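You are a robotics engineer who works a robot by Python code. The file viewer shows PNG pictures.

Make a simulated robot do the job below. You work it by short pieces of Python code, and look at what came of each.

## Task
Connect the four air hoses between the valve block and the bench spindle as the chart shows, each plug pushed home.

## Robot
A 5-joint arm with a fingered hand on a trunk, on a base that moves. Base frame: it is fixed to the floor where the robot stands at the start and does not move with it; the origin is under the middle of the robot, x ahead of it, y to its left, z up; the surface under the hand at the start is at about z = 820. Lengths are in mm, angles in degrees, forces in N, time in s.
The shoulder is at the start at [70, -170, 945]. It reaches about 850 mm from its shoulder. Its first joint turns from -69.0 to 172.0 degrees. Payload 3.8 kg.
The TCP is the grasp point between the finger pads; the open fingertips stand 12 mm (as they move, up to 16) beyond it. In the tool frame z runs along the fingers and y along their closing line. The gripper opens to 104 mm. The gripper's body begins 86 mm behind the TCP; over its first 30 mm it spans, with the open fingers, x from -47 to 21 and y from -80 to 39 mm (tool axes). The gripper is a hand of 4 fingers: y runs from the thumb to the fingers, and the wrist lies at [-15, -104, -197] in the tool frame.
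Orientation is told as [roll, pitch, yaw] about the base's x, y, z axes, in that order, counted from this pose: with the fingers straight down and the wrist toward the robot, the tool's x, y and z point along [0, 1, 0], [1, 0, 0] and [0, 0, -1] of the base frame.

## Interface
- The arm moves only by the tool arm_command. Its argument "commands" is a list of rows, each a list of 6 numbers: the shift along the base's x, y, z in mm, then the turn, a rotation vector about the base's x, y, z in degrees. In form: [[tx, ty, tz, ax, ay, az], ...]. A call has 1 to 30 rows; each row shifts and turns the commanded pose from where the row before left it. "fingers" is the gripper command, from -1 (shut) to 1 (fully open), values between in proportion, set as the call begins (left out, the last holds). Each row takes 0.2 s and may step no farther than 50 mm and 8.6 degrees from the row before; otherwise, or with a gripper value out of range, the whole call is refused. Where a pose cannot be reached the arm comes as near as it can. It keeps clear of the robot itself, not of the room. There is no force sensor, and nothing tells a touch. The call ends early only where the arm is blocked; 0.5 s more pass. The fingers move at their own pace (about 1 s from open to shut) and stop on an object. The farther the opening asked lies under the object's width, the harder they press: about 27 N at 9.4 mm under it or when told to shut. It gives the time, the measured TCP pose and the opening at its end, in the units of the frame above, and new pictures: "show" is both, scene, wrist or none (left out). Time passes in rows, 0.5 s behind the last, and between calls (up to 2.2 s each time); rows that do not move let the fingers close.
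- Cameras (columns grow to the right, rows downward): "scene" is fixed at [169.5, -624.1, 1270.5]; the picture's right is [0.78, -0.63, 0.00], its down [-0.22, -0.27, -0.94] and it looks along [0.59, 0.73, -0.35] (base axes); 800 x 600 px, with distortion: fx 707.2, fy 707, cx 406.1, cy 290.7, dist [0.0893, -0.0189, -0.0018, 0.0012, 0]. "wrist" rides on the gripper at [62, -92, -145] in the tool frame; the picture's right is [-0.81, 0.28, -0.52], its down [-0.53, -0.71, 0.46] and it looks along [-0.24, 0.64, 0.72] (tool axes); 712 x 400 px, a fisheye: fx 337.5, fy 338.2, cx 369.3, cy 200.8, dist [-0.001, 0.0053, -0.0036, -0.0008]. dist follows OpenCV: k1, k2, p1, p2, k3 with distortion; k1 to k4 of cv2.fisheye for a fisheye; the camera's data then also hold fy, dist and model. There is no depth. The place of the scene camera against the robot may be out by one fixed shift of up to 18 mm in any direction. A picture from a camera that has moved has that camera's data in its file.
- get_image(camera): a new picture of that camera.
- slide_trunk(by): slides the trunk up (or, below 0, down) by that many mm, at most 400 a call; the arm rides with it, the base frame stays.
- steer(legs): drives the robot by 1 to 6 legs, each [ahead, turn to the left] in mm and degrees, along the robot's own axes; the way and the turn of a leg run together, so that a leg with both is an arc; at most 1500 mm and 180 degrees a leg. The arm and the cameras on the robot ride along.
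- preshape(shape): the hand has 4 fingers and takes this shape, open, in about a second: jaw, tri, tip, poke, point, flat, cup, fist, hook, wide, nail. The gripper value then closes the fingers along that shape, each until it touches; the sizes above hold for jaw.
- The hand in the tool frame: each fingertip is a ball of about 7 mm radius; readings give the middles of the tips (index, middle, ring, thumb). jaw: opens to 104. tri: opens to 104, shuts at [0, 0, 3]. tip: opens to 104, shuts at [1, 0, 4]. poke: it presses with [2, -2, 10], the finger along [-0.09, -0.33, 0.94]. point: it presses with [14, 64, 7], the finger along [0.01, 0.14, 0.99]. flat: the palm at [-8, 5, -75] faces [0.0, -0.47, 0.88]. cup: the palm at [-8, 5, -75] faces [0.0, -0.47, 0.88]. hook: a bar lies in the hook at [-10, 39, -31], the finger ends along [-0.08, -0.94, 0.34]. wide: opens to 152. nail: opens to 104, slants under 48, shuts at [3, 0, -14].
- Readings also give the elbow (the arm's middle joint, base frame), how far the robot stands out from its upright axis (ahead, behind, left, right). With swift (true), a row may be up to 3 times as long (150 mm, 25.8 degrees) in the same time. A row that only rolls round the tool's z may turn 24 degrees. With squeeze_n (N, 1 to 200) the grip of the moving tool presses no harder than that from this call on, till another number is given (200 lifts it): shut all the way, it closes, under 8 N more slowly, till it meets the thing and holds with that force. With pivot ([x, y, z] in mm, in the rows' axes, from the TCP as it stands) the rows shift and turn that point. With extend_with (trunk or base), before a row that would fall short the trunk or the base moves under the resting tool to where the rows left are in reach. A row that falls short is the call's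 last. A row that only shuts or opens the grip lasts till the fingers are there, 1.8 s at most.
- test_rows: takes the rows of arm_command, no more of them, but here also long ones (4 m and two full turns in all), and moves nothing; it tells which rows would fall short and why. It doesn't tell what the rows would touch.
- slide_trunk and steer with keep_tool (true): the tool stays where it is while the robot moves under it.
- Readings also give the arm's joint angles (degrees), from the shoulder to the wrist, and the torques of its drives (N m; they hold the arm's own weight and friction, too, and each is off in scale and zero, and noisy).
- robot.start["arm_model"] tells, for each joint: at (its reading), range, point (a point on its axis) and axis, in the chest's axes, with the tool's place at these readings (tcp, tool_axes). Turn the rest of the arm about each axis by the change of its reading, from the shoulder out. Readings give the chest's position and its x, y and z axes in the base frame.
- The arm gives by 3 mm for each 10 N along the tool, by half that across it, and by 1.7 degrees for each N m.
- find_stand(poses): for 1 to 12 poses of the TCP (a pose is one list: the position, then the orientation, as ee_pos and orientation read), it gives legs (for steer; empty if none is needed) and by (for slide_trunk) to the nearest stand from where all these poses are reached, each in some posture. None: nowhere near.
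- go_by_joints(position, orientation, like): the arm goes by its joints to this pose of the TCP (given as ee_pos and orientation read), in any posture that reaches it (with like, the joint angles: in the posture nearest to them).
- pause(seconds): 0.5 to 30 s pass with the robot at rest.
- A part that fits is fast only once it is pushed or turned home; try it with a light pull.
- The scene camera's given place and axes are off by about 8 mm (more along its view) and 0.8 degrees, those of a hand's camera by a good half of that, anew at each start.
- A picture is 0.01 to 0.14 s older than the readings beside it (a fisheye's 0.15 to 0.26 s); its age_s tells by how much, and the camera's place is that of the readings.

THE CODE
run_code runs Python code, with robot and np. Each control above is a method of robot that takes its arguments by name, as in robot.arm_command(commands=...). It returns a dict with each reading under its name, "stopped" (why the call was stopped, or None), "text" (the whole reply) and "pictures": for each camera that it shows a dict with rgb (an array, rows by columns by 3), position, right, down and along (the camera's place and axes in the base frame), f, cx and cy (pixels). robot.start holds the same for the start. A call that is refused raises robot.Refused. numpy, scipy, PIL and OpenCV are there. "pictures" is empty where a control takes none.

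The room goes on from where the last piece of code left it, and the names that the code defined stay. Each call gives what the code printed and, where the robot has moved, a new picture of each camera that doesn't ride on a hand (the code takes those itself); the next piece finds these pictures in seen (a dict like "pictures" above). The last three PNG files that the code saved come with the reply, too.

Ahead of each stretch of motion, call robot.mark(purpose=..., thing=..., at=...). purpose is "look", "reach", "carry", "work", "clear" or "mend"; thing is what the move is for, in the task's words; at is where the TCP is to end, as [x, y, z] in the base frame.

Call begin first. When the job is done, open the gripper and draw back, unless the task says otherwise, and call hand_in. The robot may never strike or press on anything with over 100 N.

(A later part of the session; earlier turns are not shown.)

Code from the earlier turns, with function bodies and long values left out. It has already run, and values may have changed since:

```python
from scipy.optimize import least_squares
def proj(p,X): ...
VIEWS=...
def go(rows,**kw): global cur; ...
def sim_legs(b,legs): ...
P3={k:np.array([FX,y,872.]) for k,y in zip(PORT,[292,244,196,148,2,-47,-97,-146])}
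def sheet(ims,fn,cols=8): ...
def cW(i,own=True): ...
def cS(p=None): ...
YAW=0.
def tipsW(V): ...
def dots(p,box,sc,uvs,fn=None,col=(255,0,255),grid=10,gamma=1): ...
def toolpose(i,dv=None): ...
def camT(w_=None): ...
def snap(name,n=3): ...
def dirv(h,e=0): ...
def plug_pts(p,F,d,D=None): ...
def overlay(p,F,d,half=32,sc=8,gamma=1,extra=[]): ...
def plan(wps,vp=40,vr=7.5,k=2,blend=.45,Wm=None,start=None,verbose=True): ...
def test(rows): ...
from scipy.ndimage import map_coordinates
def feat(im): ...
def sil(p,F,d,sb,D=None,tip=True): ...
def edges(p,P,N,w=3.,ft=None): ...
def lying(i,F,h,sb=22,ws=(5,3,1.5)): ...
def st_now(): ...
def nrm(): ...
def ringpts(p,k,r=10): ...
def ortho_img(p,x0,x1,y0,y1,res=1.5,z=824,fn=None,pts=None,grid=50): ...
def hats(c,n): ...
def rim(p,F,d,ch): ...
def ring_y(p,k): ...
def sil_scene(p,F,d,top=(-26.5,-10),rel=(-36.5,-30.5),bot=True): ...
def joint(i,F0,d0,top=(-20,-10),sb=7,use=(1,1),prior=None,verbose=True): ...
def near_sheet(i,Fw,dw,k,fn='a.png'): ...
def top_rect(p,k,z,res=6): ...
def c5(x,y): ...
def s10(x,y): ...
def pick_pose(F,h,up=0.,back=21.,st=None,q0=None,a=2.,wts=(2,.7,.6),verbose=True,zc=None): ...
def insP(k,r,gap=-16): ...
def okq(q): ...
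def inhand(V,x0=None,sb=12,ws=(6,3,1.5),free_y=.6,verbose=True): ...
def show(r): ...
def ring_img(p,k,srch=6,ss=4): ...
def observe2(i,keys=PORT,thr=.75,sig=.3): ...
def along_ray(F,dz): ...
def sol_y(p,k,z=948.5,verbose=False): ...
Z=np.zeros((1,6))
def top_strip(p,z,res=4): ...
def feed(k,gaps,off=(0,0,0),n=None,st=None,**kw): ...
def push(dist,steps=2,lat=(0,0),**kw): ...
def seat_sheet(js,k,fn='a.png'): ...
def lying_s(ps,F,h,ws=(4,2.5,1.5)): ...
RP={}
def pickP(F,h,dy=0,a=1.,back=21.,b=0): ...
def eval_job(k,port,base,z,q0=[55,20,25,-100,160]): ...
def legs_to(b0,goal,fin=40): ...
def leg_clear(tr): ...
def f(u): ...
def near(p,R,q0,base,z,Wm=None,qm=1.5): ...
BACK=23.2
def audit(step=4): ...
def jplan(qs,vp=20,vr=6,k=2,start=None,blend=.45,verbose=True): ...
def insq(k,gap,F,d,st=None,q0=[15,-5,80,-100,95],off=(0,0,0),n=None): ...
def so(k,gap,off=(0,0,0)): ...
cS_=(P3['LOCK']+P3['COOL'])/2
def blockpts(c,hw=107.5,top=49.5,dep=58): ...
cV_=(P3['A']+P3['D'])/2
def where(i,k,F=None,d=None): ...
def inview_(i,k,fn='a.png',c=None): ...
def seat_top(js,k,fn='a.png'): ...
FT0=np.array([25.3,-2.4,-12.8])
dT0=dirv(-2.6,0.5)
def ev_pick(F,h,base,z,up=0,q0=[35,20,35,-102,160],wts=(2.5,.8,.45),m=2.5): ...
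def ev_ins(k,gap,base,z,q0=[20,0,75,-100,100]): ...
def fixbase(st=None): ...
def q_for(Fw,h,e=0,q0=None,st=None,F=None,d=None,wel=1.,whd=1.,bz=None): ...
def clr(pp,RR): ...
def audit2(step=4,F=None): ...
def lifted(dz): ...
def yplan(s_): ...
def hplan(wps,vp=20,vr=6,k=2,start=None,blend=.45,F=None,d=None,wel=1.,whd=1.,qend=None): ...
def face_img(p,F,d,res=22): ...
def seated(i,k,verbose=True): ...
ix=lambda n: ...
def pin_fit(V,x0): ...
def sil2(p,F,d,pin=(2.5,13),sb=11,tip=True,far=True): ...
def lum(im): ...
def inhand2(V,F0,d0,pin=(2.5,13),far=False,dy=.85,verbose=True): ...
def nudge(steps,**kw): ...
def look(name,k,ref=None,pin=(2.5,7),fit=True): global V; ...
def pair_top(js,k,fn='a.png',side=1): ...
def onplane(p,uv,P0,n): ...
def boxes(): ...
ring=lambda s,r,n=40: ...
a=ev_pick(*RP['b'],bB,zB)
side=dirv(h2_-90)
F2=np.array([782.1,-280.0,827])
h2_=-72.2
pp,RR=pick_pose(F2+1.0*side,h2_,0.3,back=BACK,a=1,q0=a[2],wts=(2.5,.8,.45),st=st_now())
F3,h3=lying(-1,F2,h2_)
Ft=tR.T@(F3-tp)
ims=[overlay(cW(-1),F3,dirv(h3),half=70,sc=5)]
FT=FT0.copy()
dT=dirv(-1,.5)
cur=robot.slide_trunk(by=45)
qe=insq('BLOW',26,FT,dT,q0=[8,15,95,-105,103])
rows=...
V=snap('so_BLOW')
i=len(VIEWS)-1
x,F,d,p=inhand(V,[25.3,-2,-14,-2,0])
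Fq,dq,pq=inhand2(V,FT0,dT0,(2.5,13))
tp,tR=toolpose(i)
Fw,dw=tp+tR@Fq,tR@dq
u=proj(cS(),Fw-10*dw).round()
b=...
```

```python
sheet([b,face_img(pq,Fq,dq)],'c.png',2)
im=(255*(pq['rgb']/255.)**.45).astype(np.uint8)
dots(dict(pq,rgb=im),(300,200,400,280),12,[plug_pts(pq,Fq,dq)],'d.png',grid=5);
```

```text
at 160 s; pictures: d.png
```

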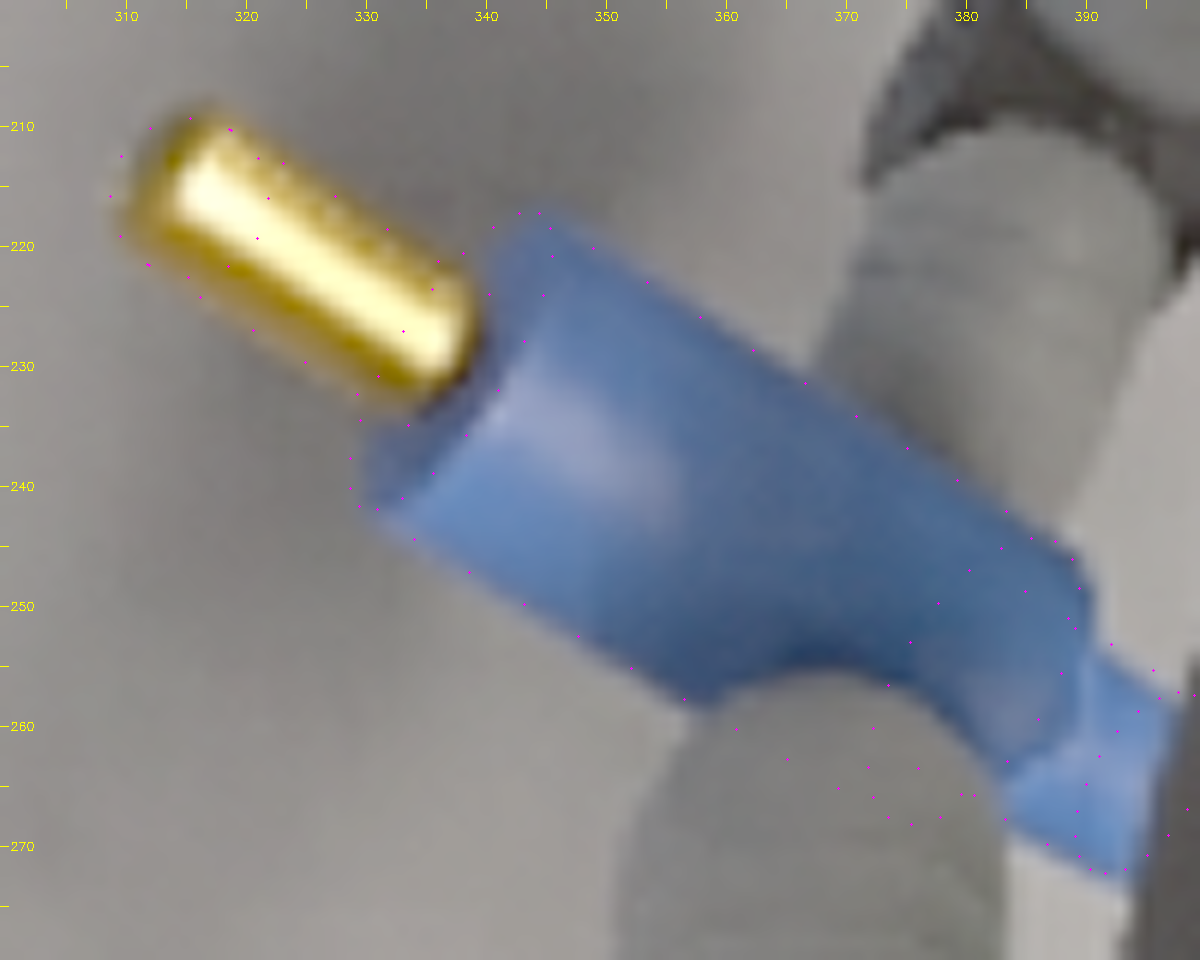

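```python
sheet([b],'a.png',1);sheet([face_img(pq,Fq,dq)],'b.png',1)
for j in (ix('so_LOCK'),ix('so_FREE'),ix('back_FREE'),-1): print(VIEWS[j]['name'],VIEWS[j]['r']['width'],VIEWS[j]['r']['fingertips'][0],VIEWS[j]['r']['fingertips'][3])
sheet([dots(dict(pq,rgb=VIEWS[j]['p']['rgb']),(340,195,410,290),6,[proj(pq,[[3.5,10.1,-13.2],[3,-13.8,-14.8]])],gamma=.5) for j in (ix('so_LOCK'),ix('so_FREE'),ix('back_FREE'),-1)],'c.png',4)
```

```text
so_LOCK 7.9 [4.9, 10.1, -12.1] [2.1, -14.3, -14.5]
so_FREE 7.5 [4.3, 10.0, -12.9] [3.4, -13.6, -15.0]
back_FREE 7.4 [3.8, 9.6, -13.1] [3.5, -13.5, -14.9]
so_BLOW 8.5 [5.2, 10.5, -14.4] [4.9, -13.7, -15.1]
at 160 s; pictures: a.png, b.png, c.png
```

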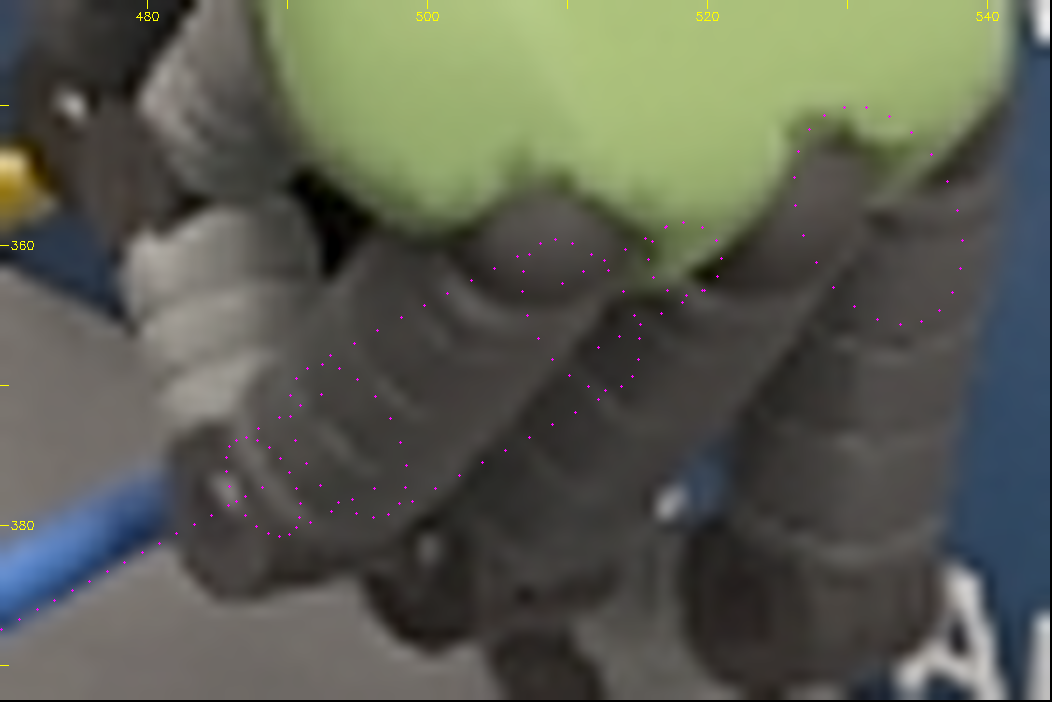

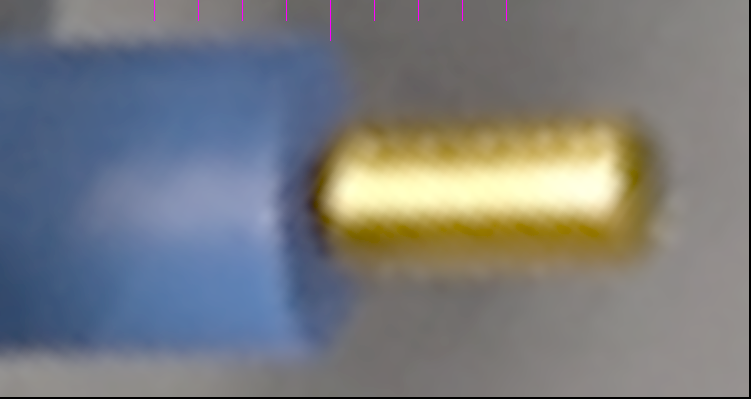

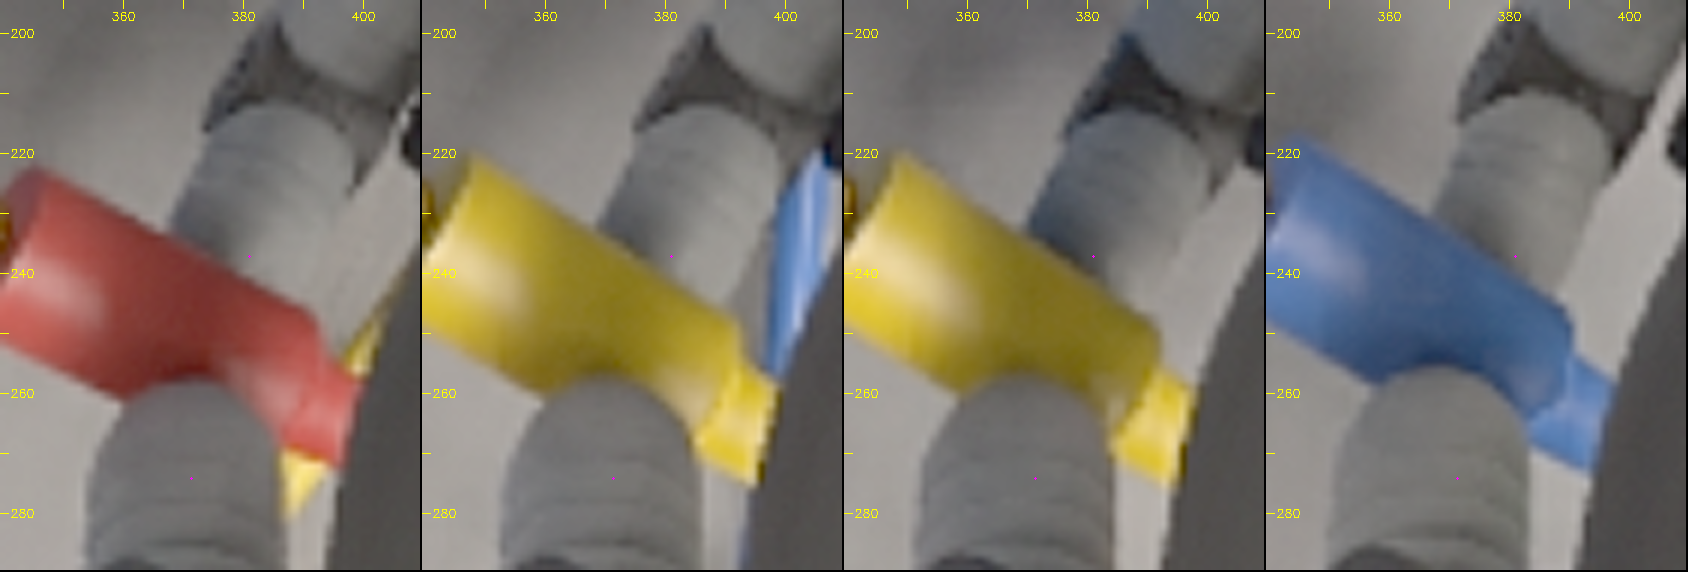

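```python
COLV={'r':(1,-.5,-.5),'y':(.5,.5,-1),'b':(-.7,-.3,1),'g':(-.5,1,-.5)}
def hose_off(j,Fw,dw,col,ss=(42,45,48,51,54,57,60)):
    "how far (mm, upward) the hose's middle lies from the plug's axis in the scene picture"
    ps=cS(VIEWS[j]['s']);im=ps['rgb'].astype(float);c=(im@np.array(COLV[col]))/(im.sum(2)+60);out=[]
    for s_ in ss:
        t=np.arange(-9,9.01,.25);uv=proj(ps,Fw-s_*dw+t[:,None]*[0,0,1.]);v=map_coordinates(c,[uv[:,1],uv[:,0]],order=1);v=v-np.percentile(v,15);m=v>.5*v.max()
        out.append((t[m].mean(),np.ptp(t[m])) if v.max()>.08 else (np.nan,0))
    return np.array(out).T
def inhand3(V,F0,d0,zp=-13.1,pitch=None,th=None,pin=(2.5,13),tip=True,verbose=True):
    "outline only; the pinch height and the tilt are given"
    p=dict(camT(),rgb=V['p']['rgb']);ft=feat(p['rgb']);x=np.r_[F0,np.degrees([np.arctan2(d0[1],d0[0]),np.arcsin(d0[2])]),0,0];mk=lambda y:(y[:3],dirv(y[3],y[4]))
    def S(y):
        F,d=mk(y);P,N,G=sil2(p,F,d,pin,far=False);m=G<2;P,N,G=P[m],N[m],G[m]
        if tip:
            P2,N2=sil(p,F,d,10);P=np.vstack([P,P2[32:37]]);N=np.vstack([N,N2[32:37]]);G=np.r_[G,[0]*5]
        return P,N,G
    for w_ in (4,2.5,1.5,1.5):
        P,N,G=S(x);u,n,g=edges(p,P,N,w_,ft)
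        def res(y):
            F,d=mk(y);e=((proj(p,S(y)[0])-u)*n).sum(1)+y[5:][G];pin_=F+d*(3.5-F[0])/d[0];t_=np.degrees(np.arcsin((p['position']-F)@d/np.linalg.norm(p['position']-F)))
            return np.r_[e*np.minimum(g/.05,1)/.3,(pin_[2]-zp)/.02,(y[4]-pitch if th is None else t_-th)/.02,y[5:]/.7,(F[0]-F0[0])/(5 if tip else .05)]
        o=least_squares(res,x,loss='cauchy',f_scale=1.5) if w_<4 else least_squares(res,x);x=o.x
    F,d=mk(x);t_=np.degrees(np.arcsin((p['position']-F)@d/np.linalg.norm(p['position']-F)))
    if verbose: print(V['name'],x.round(2),'th %.1f'%t_,'pinch',(F+d*(3.5-F[0])/d[0]).round(2))
    return F,d,p
for n_,col,k,ths,pin,tip in (('so_LOCK','r','LOCK',(13.4,),(2.5,13),True),('near_LOCK','r','LOCK',(13.4,),(2.5,9),False),('so_FREE','y','FREE',(10.3,),(2.5,13),True),('near_FREE','y','FREE',(10.4,),(2.5,13),True),('back_FREE','y','FREE',(9.6,),(2.5,10),False),('so_BLOW','b','BLOW',(10.5,13.5,16.5),(2.5,13),True)):
    for th in ths:
        j=ix(n_);F_,d_,p_=inhand3(VIEWS[j],np.array([25.3,-2,-13.]),dirv(0,0),th=th,pin=pin,tip=tip);where(j,k,F_,d_);tp,tR=toolpose(j);print('   hose',hose_off(j,tp+tR@F_,tR@d_,col).round(1).tolist())
for k,col in (('LOCK','r'),('FREE','y')): print(k,hose_off(ix('hi_bR'),P3[k],nrm(),col,(30,33,36,39,42,45,48,51,54,57,60)).round(1).tolist())
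```

```text
so_LOCK [ 25.97  -2.36 -13.08  -1.48   0.05  -0.98   0.13] th 13.4 pinch [  3.5   -1.78 -13.1 ]
face rel. port [-36.53   1.53   0.68] pin [-20.54   1.36   0.53] head -0.6 el -0.5
   hose [[-1.8, -2.1, -2.8, -3.5, -4.1, -4.9, -5.6], [3.5, 5.2, 6.5, 6.0, 6.2, 6.8, 6.8]]
near_LOCK [ 25.3   -2.2  -12.71  -2.6    1.03  -0.17   0.16] th 13.4 pinch [  3.5   -1.21 -13.1 ]
face rel. port [-19.62   0.01  -0.57] pin [-3.62  0.02 -0.84] head 0.0 el -1.0
   hose [[-2.8, -1.9, -2.0, -2.5, -3.1, -3.9, -4.5], [7.5, 6.2, 6.5, 6.5, 6.8, 7.2, 7.0]]
so_FREE [ 25.11  -0.54 -12.51   2.09   1.57  -0.07   0.34] th 10.3 pinch [  3.5   -1.33 -13.1 ]
face rel. port [-38.1   -2.24  -1.51] pin [-22.16  -3.09  -2.52] head -3.0 el -3.6
   hose [[-0.2, 0.1, 0.2, -0.1, -0.5, -1.0, -1.5], [5.5, 5.2, 6.0, 6.2, 7.0, 7.5, 7.5]]
near_FREE [ 25.2   -0.64 -12.6    2.24   1.32  -0.12   0.41] th 10.4 pinch [  3.5   -1.49 -13.1 ]
face rel. port [-19.67   0.86   0.73] pin [-3.67  0.77  0.63] head -0.3 el -0.3
   hose [[-0.5, 0.0, -0.1, -0.4, -0.4, -1.1, -1.9], [7.5, 7.5, 7.8, 8.2, 8.8, 7.8, 7.2]]
back_FREE [ 25.3   -0.3  -12.7    3.94   1.05  -0.11   0.32] th 9.6 pinch [  3.5  -1.8 -13.1]
face rel. port [-16.88  -0.64  -0.55] pin [-0.89 -1.16 -0.85] head -1.8 el -1.1
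   hose [[-1.2, -0.5, -0.4, -0.8, -0.9, -1.8, -2.2], [7.5, 8.0, 8.2, 8.5, 9.2, 8.0, 7.5]]
so_BLOW [ 26.5   -0.05 -12.88   2.39   0.55   0.17   0.29] th 10.5 pinch [  3.5   -1.01 -13.1 ]
face rel. port [-40.14  -2.06  -1.16] pin [-24.16  -2.89  -1.51] head -3.0 el -1.3
   hose [[nan, -1.5, -1.4, -1.9, -2.4, -3.1, -3.6], [0.0, 6.5, 6.2, 6.8, 7.2, 7.8, 7.8]]
so_BLOW [ 26.72  -0.75 -13.86   0.64  -1.87   0.13   0.24] th 13.5 pinch [  3.5   -1.01 -13.1 ]
face rel. port [-39.91  -1.81   0.02] pin [-23.93  -2.46   0.48] head -2.3 el 1.7
   hose [[nan, -0.2, 0.0, -0.1, -0.6, -1.0, -1.4], [0.0, 6.5, 6.5, 6.8, 7.2, 7.5, 7.8]]
so_BLOW [ 27.04  -1.47 -14.88  -1.12  -4.32   0.07   0.17] th 16.5 pinch [  3.5  -1.  -13.1]
face rel. port [-39.6   -1.56   1.24] pin [-23.65  -2.02   2.52] head -1.7 el 4.6
   hose [[nan, nan, 1.4, 1.5, 1.4, 1.1, 1.0], [0.0, 0.0, 6.2, 6.5, 7.2, 7.2, 7.5]]
LOCK [[1.4, 1.6, 0.0, 0.5, 1.0, 0.2, 0.0, -0.1, -0.5, -1.0, -1.5], [12.2, 12.2, 8.5, 8.5, 8.5, 8.0, 7.5, 7.2, 7.0, 7.0, 7.0]]
FREE [[1.4, 2.1, 1.8, 2.0, 2.1, 1.9, 2.0, 1.8, 1.4, 1.0, 0.5], [12.2, 12.8, 11.0, 10.5, 9.8, 9.2, 9.5, 9.5, 9.2, 9.0, 9.5]]
at 160 s; pictures: none, as the robot has not moved
```

```python
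FT,dT,_=inhand3(V,np.array([26,-1,-13.]),dirv(0,0),th=13.5)
r=feed('BLOW',[19,11,5],off=(0,-.3,-.6))
def look(name,k,col,ref=None,pin=(2.5,9),th=13.5,tip=False,fit=True):
    global V
    V=snap(name);i=len(VIEWS)-1;pq=dict(camT(),rgb=V['p']['rgb']);Fq,dq=FT,dT
    print('as held:',end=' ');where(-1,k)
    if fit: Fq,dq,pq=inhand3(V,FT,dT,th=th,pin=pin,tip=tip);where(-1,k,Fq,dq)
    ex=[]
    if ref: print('ref',ref,seated(-1,ref,False).round(2));ex=[plug_pts(cW(i),P3[ref],nrm())]
    a=dots(cW(i),(240,180,420,340),5,[proj(cW(i),blockpts(cV_ if k in 'ABCD' else cS_)),plug_pts(pq,FT,dT),ringpts(cW(i),k,4)]+ex,grid=50,gamma=.7)
    tp,tR=toolpose(i);Fw,dw=tp+tR@Fq,tR@dq;u=proj(cS(),Fw-20*dw).round();print('hose',hose_off(i,Fw,dw,col)[0].round(1))
    b=dots(cS(V['s']),(u[0]-28,u[1]-25,u[0]+24,u[1]+25),16,[plug_pts(cS(),Fw,dw),proj(cS(),[Fw-s_*dw for s_ in range(38,70,2)]),ringpts(cS(),k)],gamma=.7)
    sheet([a,b],'a.png',2);sheet([face_img(pq,Fq,dq)],'b.png',1);return Fq,dq
Fq,dq=look('near_BLOW','BLOW','b','FREE')
```

```text
so_BLOW [ 26.78  -0.75 -13.88   0.67  -1.91   0.1    0.23] th 13.5 pinch [  3.5   -1.02 -13.1 ]
first row [4.3  0.31 0.15 0.   1.68 2.36]
t 160.7 stop None p [748.0, -96.0, 857.2] o [-1.8, 23.3, -90.7] w 8.5 tips [[5.2, 10.5, -14.4], [4.9, -13.7, -15.1]] 
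 q [  11.4   13.7   89.8 -105.    97.2] tau [ 8.03  5.08  6.04 -0.08 -0.1 ] chest [252.0, 92.6, 1370.3] base [252.7, 90.1, 10.8]
 NOTE ["joints allow a turn about the tool's z of: [10.0, -10.0]"]
as held: face rel. port [-21.7   -1.55  -0.88] pin [-5.7  -1.58 -0.93] head -0.1 el -0.2
near_BLOW [ 26.78  -0.57 -13.91   0.77  -1.99  -0.25   0.26] th 13.5 pinch [  3.5   -0.89 -13.1 ]
face rel. port [-21.69  -1.72  -0.92] pin [-5.69 -1.79 -0.96] head -0.2 el -0.2
ref FREE [ 0.86 -1.1  -0.01]
hose [ nan  2.   2.5  2.1  0.6  0.  -0.4]
at 161 s; pictures: scene, a.png, b.png
```

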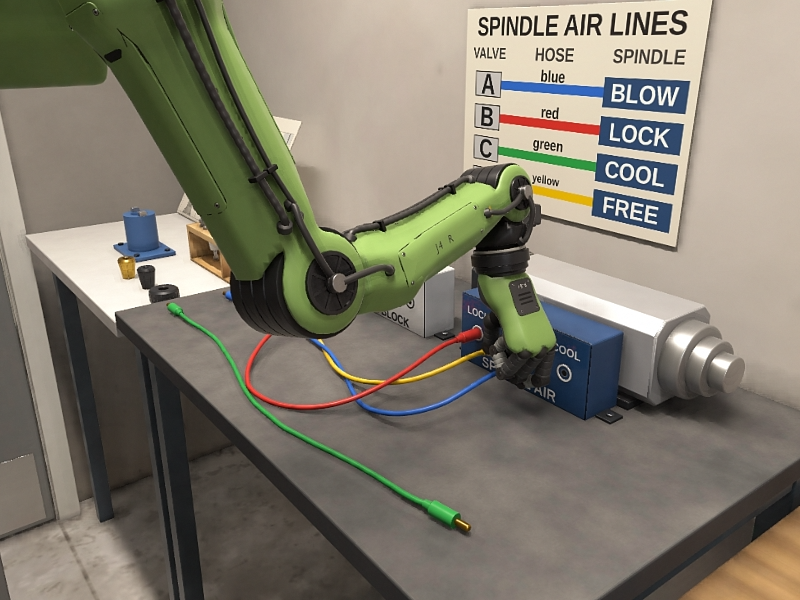

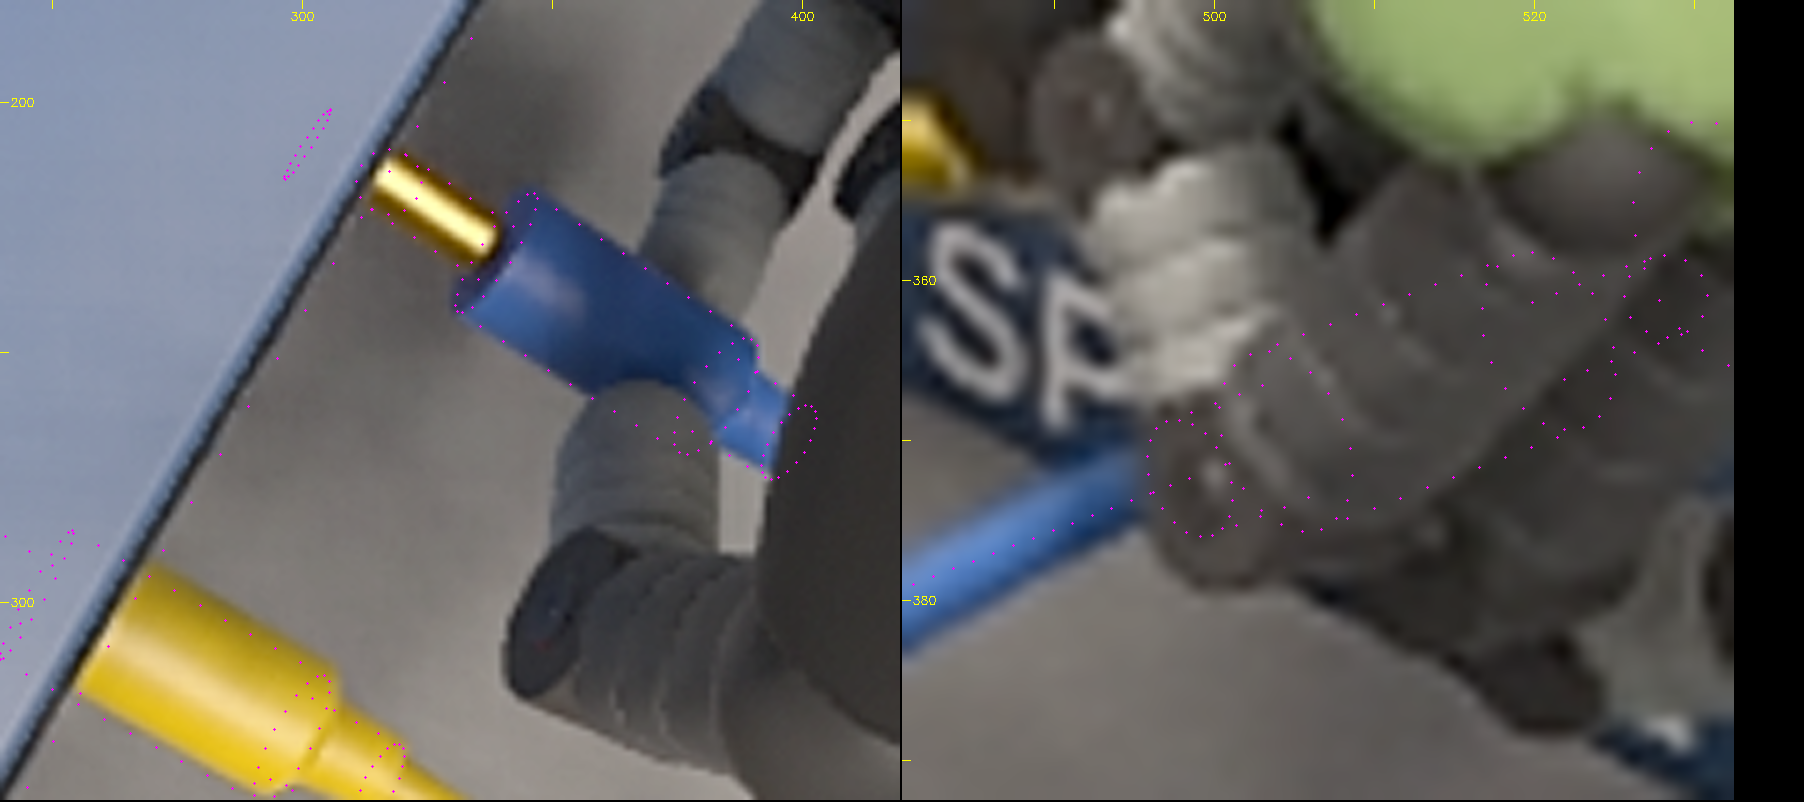

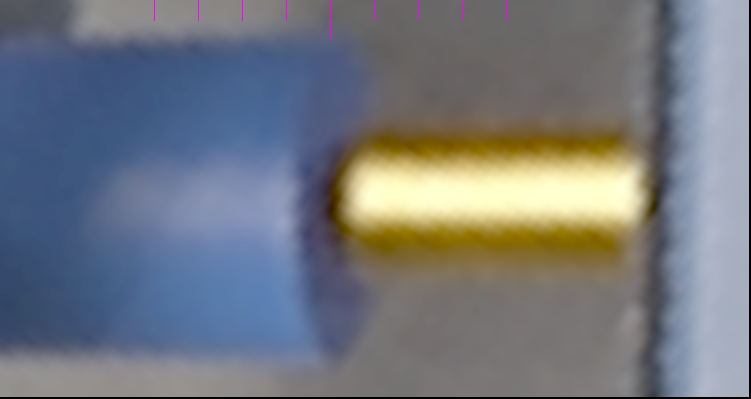

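```python
robot.mark(purpose='work',thing='blue hose plug into the BLOW port',at=[773,-96,857])
r=nudge([(2.5,.6,.2),(2,0,0),(2,0,0),(2,0,0),(2,0,0)])
look('in_BLOW','BLOW','b','FREE',fit=False);
```

```text
t 162.4 stop None p [756.7, -93.3, 858.0] o [-1.9, 23.5, -90.6] w 8.5 tips [[5.2, 10.5, -14.4], [4.9, -13.7, -15.1]] 
 q [  13.2   13.5   87.6 -104.6   96.9] tau [10.51  4.72  6.3   0.39 -0.07] chest [251.3, 91.9, 1371.5] base [252.7, 90.1, 10.8]
 NOTE ["joints allow a turn about the tool's z of: [10.0, -10.0]"]
as held: face rel. port [-12.17   0.28  -0.03] pin [ 3.83  0.27 -0.12] head -0.0 el -0.3
ref FREE [ 0.09 -0.38  0.  ]
hose [-0.   2.9  2.8  2.2  2.6  3.2  2.6]
at 162 s; pictures: scene, a.png, b.png
```

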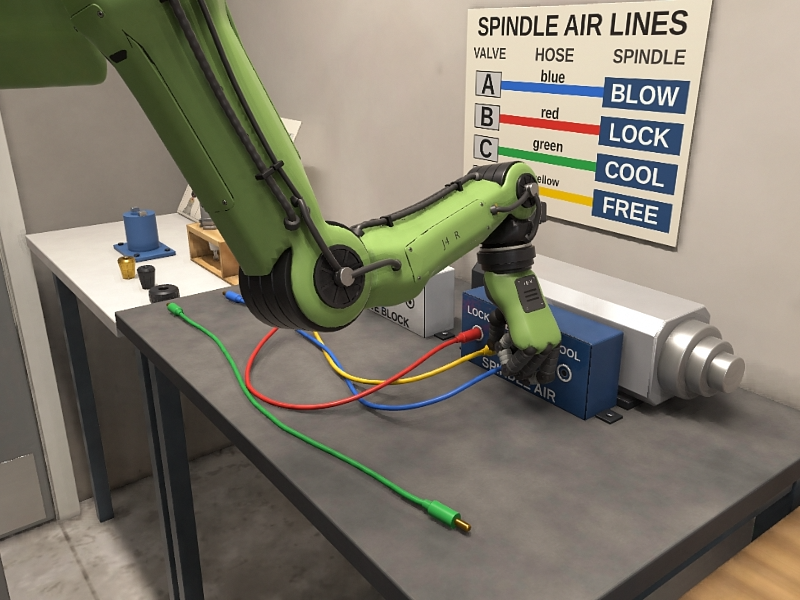

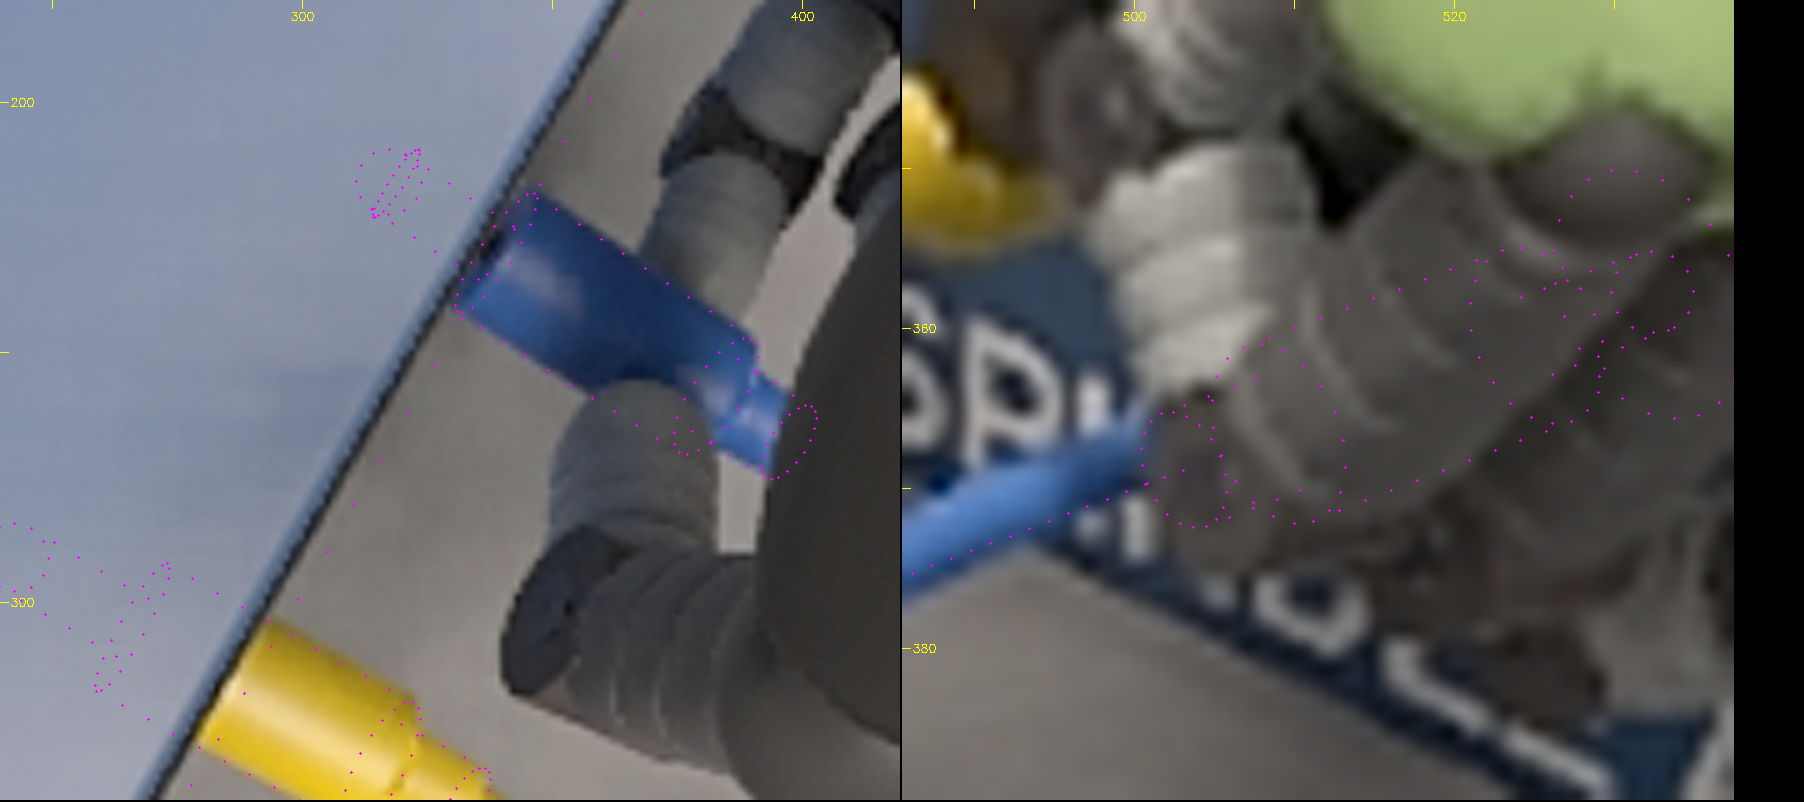

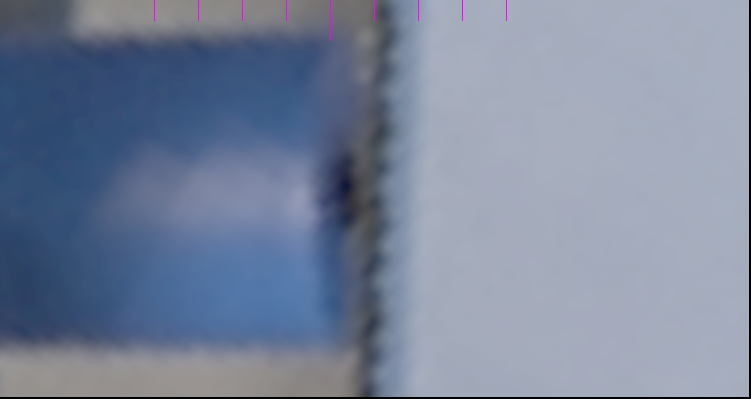

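```python
r=nudge([(2.5,0,-.4),(2.5,0,-.3),(3,.1,0),(3,.2,.2),(3,.2,.2),(3,.2,.2),(2.5,0,0),(2,0,0)],squeeze_n=22)
V=snap('home_BLOW');where(-1,'BLOW');pair_top([-2,-1],'BLOW')
```

```text
t 164.5 stop None p [772.6, -94.8, 856.8] o [-2.3, 23.8, -91.1] w 7.8 tips [[2.7, 10.3, -13.3], [1.5, -12.4, -15.1]] 
 q [  16.3   13.4   82.5 -102.9   96.5] tau [16.54  4.27  8.52  3.05  0.2 ] chest [249.0, 92.3, 1371.7] base [252.7, 90.1, 10.8]
 NOTE ["joints allow a turn about the tool's z of: [10.0, -10.0]"]
face rel. port [ 3.26 -0.32 -1.55] pin [19.26 -0.41 -1.71] head -0.3 el -0.6
at 165 s; pictures: scene, a.png
```

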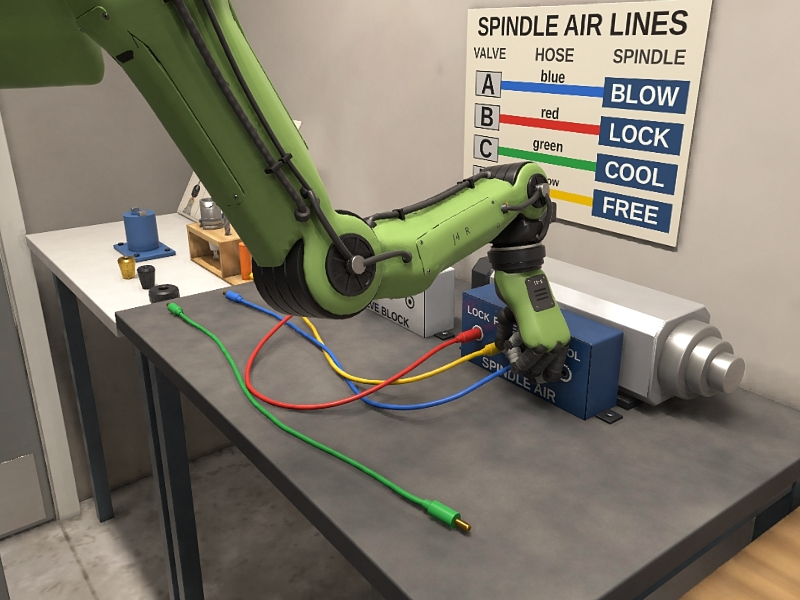

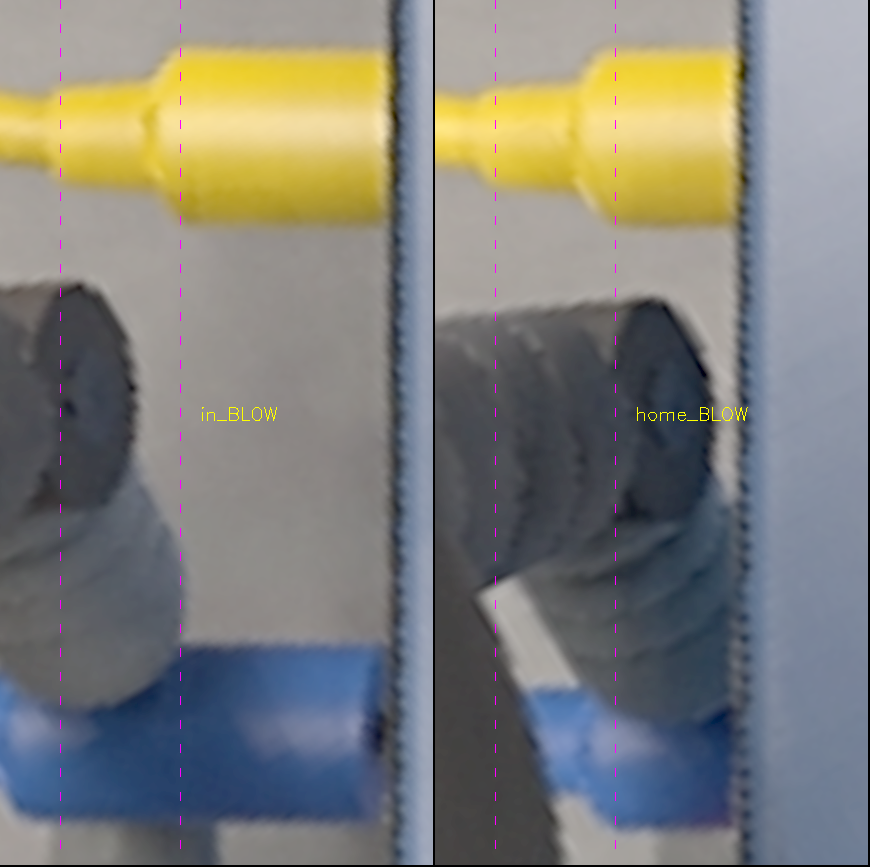

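```python
r=nudge([(2.5,0,0)],squeeze_n=26)
V=snap('home2_BLOW');where(-1,'BLOW')
r=nudge([(-6,0,0),(-6,0,0),(-5.5,0,0)],squeeze_n=14)
V=snap('pull_BLOW');where(-1,'BLOW');pair_top([-3,-2,-1],'BLOW')
ps=cS(V['s'])
RP['g']=lying_s(ps,*RP['g']);print(RP['g'])
ortho_img(ps,440,860,-380,600,1.5,fn='b.png');
```

```text
t 165.1 stop None p [772.8, -94.6, 856.8] o [-2.3, 23.9, -91.3] w 7.4 tips [[3.8, 9.8, -14.5], [1.5, -12.4, -15.1]] 
 q [  16.5   13.4   82.2 -102.8   96.5] tau [17.58  4.41  9.06  3.67  0.24] chest [248.2, 91.9, 1370.5] base [252.7, 90.1, 10.8]
 NOTE ["joints allow a turn about the tool's z of: [10.0, -10.0]"]
face rel. port [ 3.46 -0.17 -1.57] pin [19.46 -0.3  -1.73] head -0.5 el -0.6
t 166.4 stop None p [769.5, -93.0, 857.6] o [-1.9, 23.7, -91.0] w 7.4 tips [[7.3, 11.4, -12.3], [5.6, -12.5, -14.9]] 
 q [  14.8   13.5   85.2 -103.7   96.8] tau [ 9.09  2.59  5.72 -0.79 -0.38] chest [252.8, 91.8, 1371.6] base [252.9, 90.2, 10.8]
 NOTE ["joints allow a turn about the tool's z of: [10.0, -10.0]"]
face rel. port [-0.43  0.32 -0.57] pin [15.57  0.23 -0.64] head -0.3 el -0.3
fit [ 552.3  -236.44  -81.36] rms px 0.285
(array([ 552.3 , -236.44,  827.3 ]), np.float64(-81.36053417549017))
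at 166 s; pictures: scene, a.png, b.png
```

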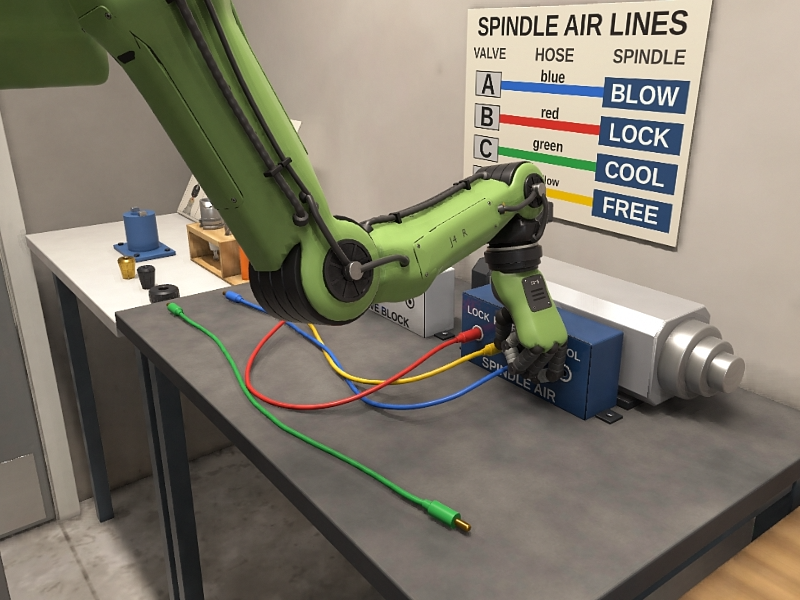

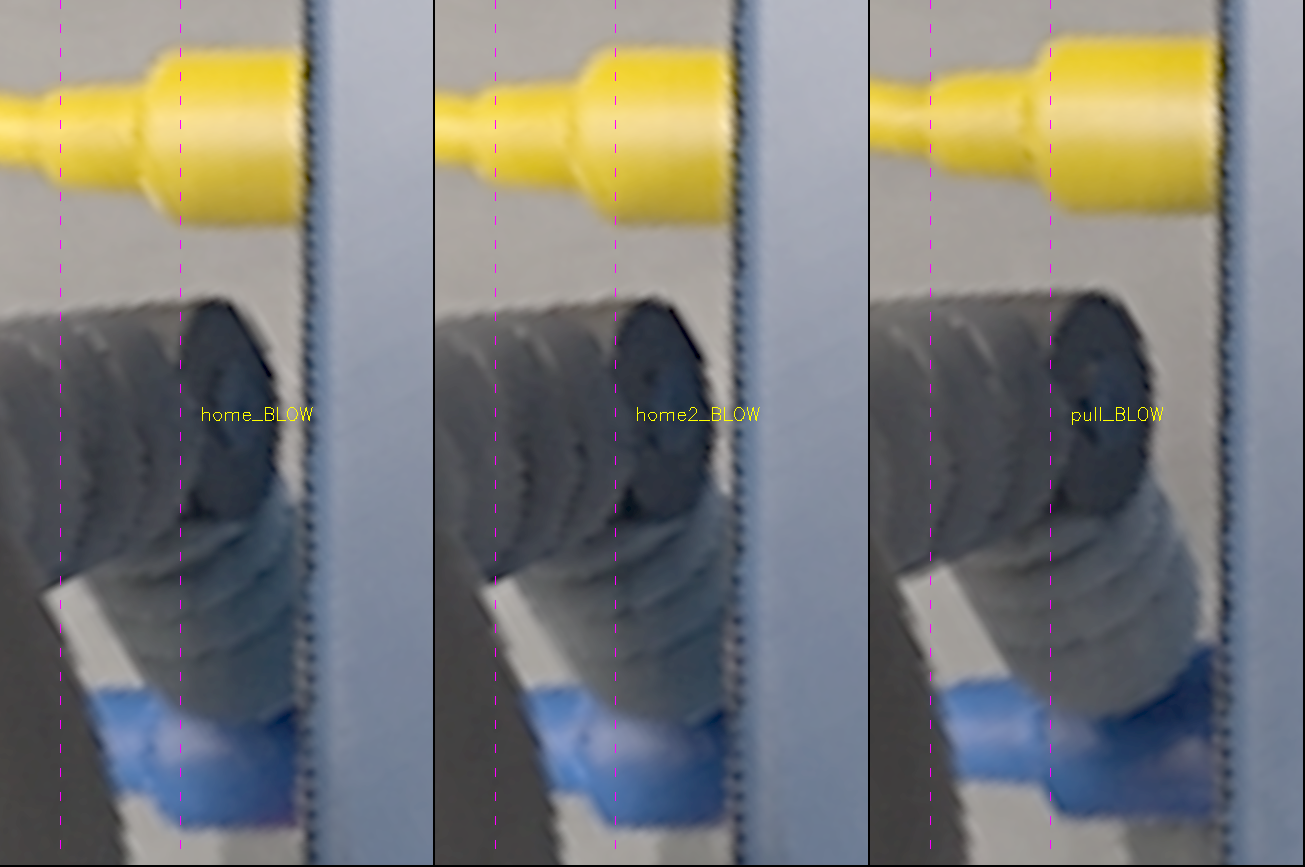

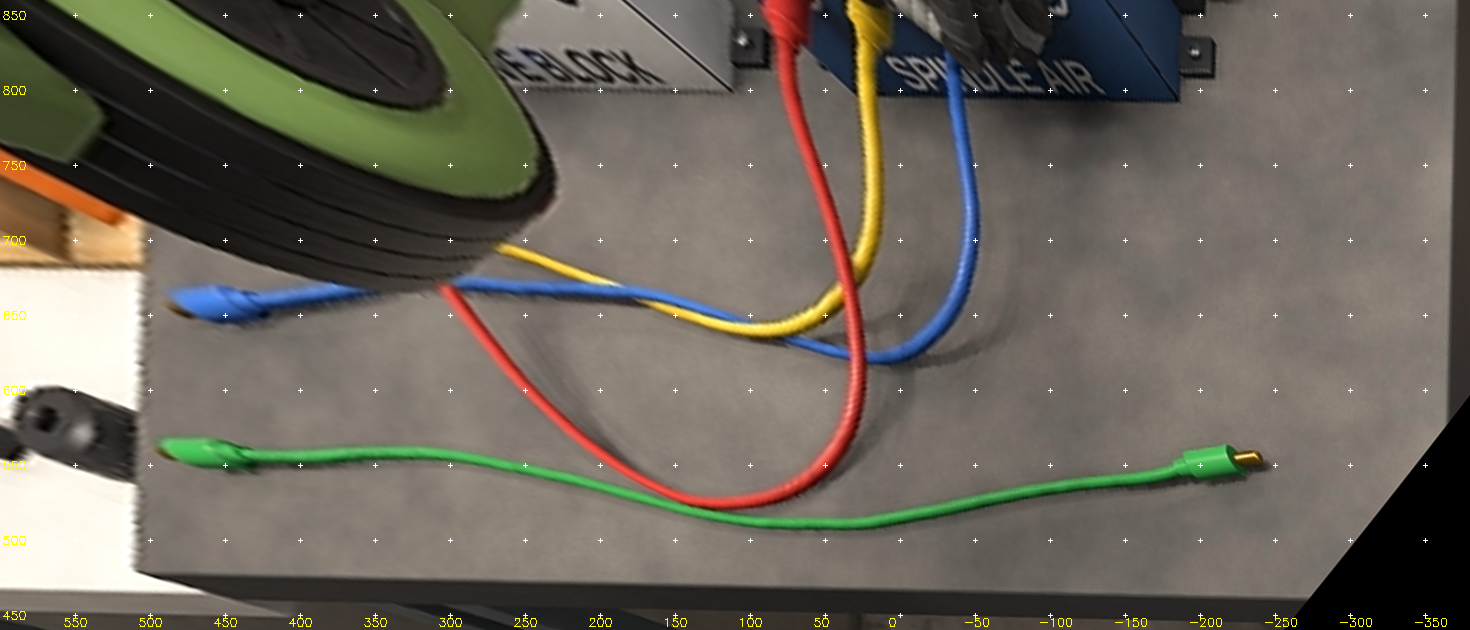

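```python
RP['g']=(np.array([552.1,-235.3,827]),-81.5);b0=fixbase()[0];print(b0)
for dx,h in ((0,10.8),(0,8),(-25,10.8),(-50,10.8),(-25,6),(-50,6),(-25,3)):
    b=tuple(sim_legs(b0,[[dx+1e-6,h-b0[2]]])[-1])
    for z in (1400,1420,1440,1460,1480):
        a=ev_pick(*RP['g'],b,z,q0=[10,12,60,-105,165])
        if a[0]<4:
            a2=ev_pick(*RP['g'],b,z,20,q0=a[2]);c=ev_ins('COOL',40,b,z);c2=ev_ins('COOL',-24,b,z)
            print(dx,h,z,'clear %.0f'%leg_clear([b]),'pick %.1f'%a[0],a[1].round(1),a[2].round(),'up %.1f'%a2[0],'ins %.1f %.1f roll %.0f'%(c[0],c2[0],c2[1]),c[2].round())
```

```text
(np.float64(253.51275287089817), np.float64(93.32380743748415), np.float64(10.725600061409358))
-50 6 1460 clear 61 pick 4.0 [-0.2  3.3 -6.7] [  11.   13.   57. -103.  166.] up 4.4 ins 0.0 0.0 roll 28 [ 18.  12.  63. -83.  96.]
-50 6 1480 clear 61 pick 3.5 [-0.1  2.9 -5.9] [ 13.  13.  49. -98. 166.] up 4.0 ins 0.0 0.0 roll 29 [ 19.  11.  57. -78.  96.]
-25 3 1440 clear 21 pick 3.1 [-0.1  2.5 -5.2] [   6.   12.   67. -109.  165.] up 6.8 ins 0.0 0.0 roll 28 [ 14.  11.  73. -89.  94.]
-25 3 1460 clear 21 pick 2.7 [-0.1  2.2 -4.5] [   8.   12.   61. -105.  165.] up 3.1 ins 0.0 0.0 roll 29 [ 15.  10.  68. -84.  94.]
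-25 3 1480 clear 21 pick 2.3 [-0.1  1.8 -3.8] [ 11.  12.  53. -99. 166.] up 2.7 ins 0.0 0.0 roll 29 [ 16.  10.  62. -80.  94.]
at 166 s; pictures: none, as the robot has not moved
```

```python
for dx,h in ((-30,0),(-60,0),(-60,2),(-90,0),(-90,3),(-120,3),(-120,6)):
    tr=sim_legs(b0,[[dx+1e-6,h-b0[2]]]);b=tuple(tr[-1])
    for z in (1370,1390,1410,1430,1450,1470):
        a=ev_pick(*RP['g'],b,z,q0=[10,12,60,-105,165])
        if a[0]<2.5:
            a2=ev_pick(*RP['g'],b,z,20,q0=a[2]);c=ev_ins('COOL',40,b,z);c2=ev_ins('COOL',-24,b,z)
            if c2[0]<.5: print(dx,h,z,'clear %.0f'%leg_clear(tr),'pick %.1f'%a[0],a[1].round(1),a[2].round(),'up %.1f'%a2[0],'ins %.1f %.1f roll %.0f'%(c[0],c2[0],c2[1]),c[2].round(),c2[2].round())
```

```text
-30 0 1430 clear 13 pick 1.1 [-0.   0.9 -1.9] [  10.   11.   66. -112.  165.] up 15.0 ins 0.0 0.0 roll 30 [ 17.   8.  71. -90.  91.] [ 31.   8.  49. -81.  90.]
-30 0 1450 clear 13 pick 0.8 [-0.   0.6 -1.3] [  11.   11.   59. -107.  165.] up 1.1 ins 0.0 0.0 roll 31 [ 18.   8.  66. -85.  91.] [ 33.   7.  41. -76.  90.]
-30 0 1470 clear 13 pick 0.4 [-0.   0.3 -0.7] [  14.   10.   52. -101.  166.] up 0.8 ins 0.0 0.0 roll 31 [ 19.   8.  61. -81.  91.] [ 37.   7.  31. -68.  89.]
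-60 0 1430 clear 34 pick 0.3 [-0.   0.2 -0.5] [  16.   10.   57. -110.  165.] up 10.5 ins 0.0 0.0 roll 32 [ 23.   8.  62. -87.  91.] [ 41.   7.  31. -73.  89.]
-60 2 1430 clear 34 pick 1.6 [-0.1  1.3 -2.7] [  14.   11.   60. -110.  165.] up 10.6 ins 0.0 0.0 roll 30 [ 21.   9.  64. -87.  92.] [ 38.   9.  36. -75.  90.]
-60 2 1450 clear 34 pick 1.3 [-0.1  1.  -2.1] [  16.   11.   53. -105.  165.] up 1.6 ins 0.0 0.0 roll 31 [ 22.   9.  59. -83.  92.] [ 43.   8.  22. -66.  90.]
-90 3 1410 clear 35 pick 1.7 [-0.1  1.4 -2.9] [  18.   12.   58. -112.  165.] up 21.5 ins 0.0 0.0 roll 31 [ 26.  10.  61. -89.  92.] [ 47.   9.  24. -72.  90.]
at 166 s; pictures: none, as the robot has not moved
```

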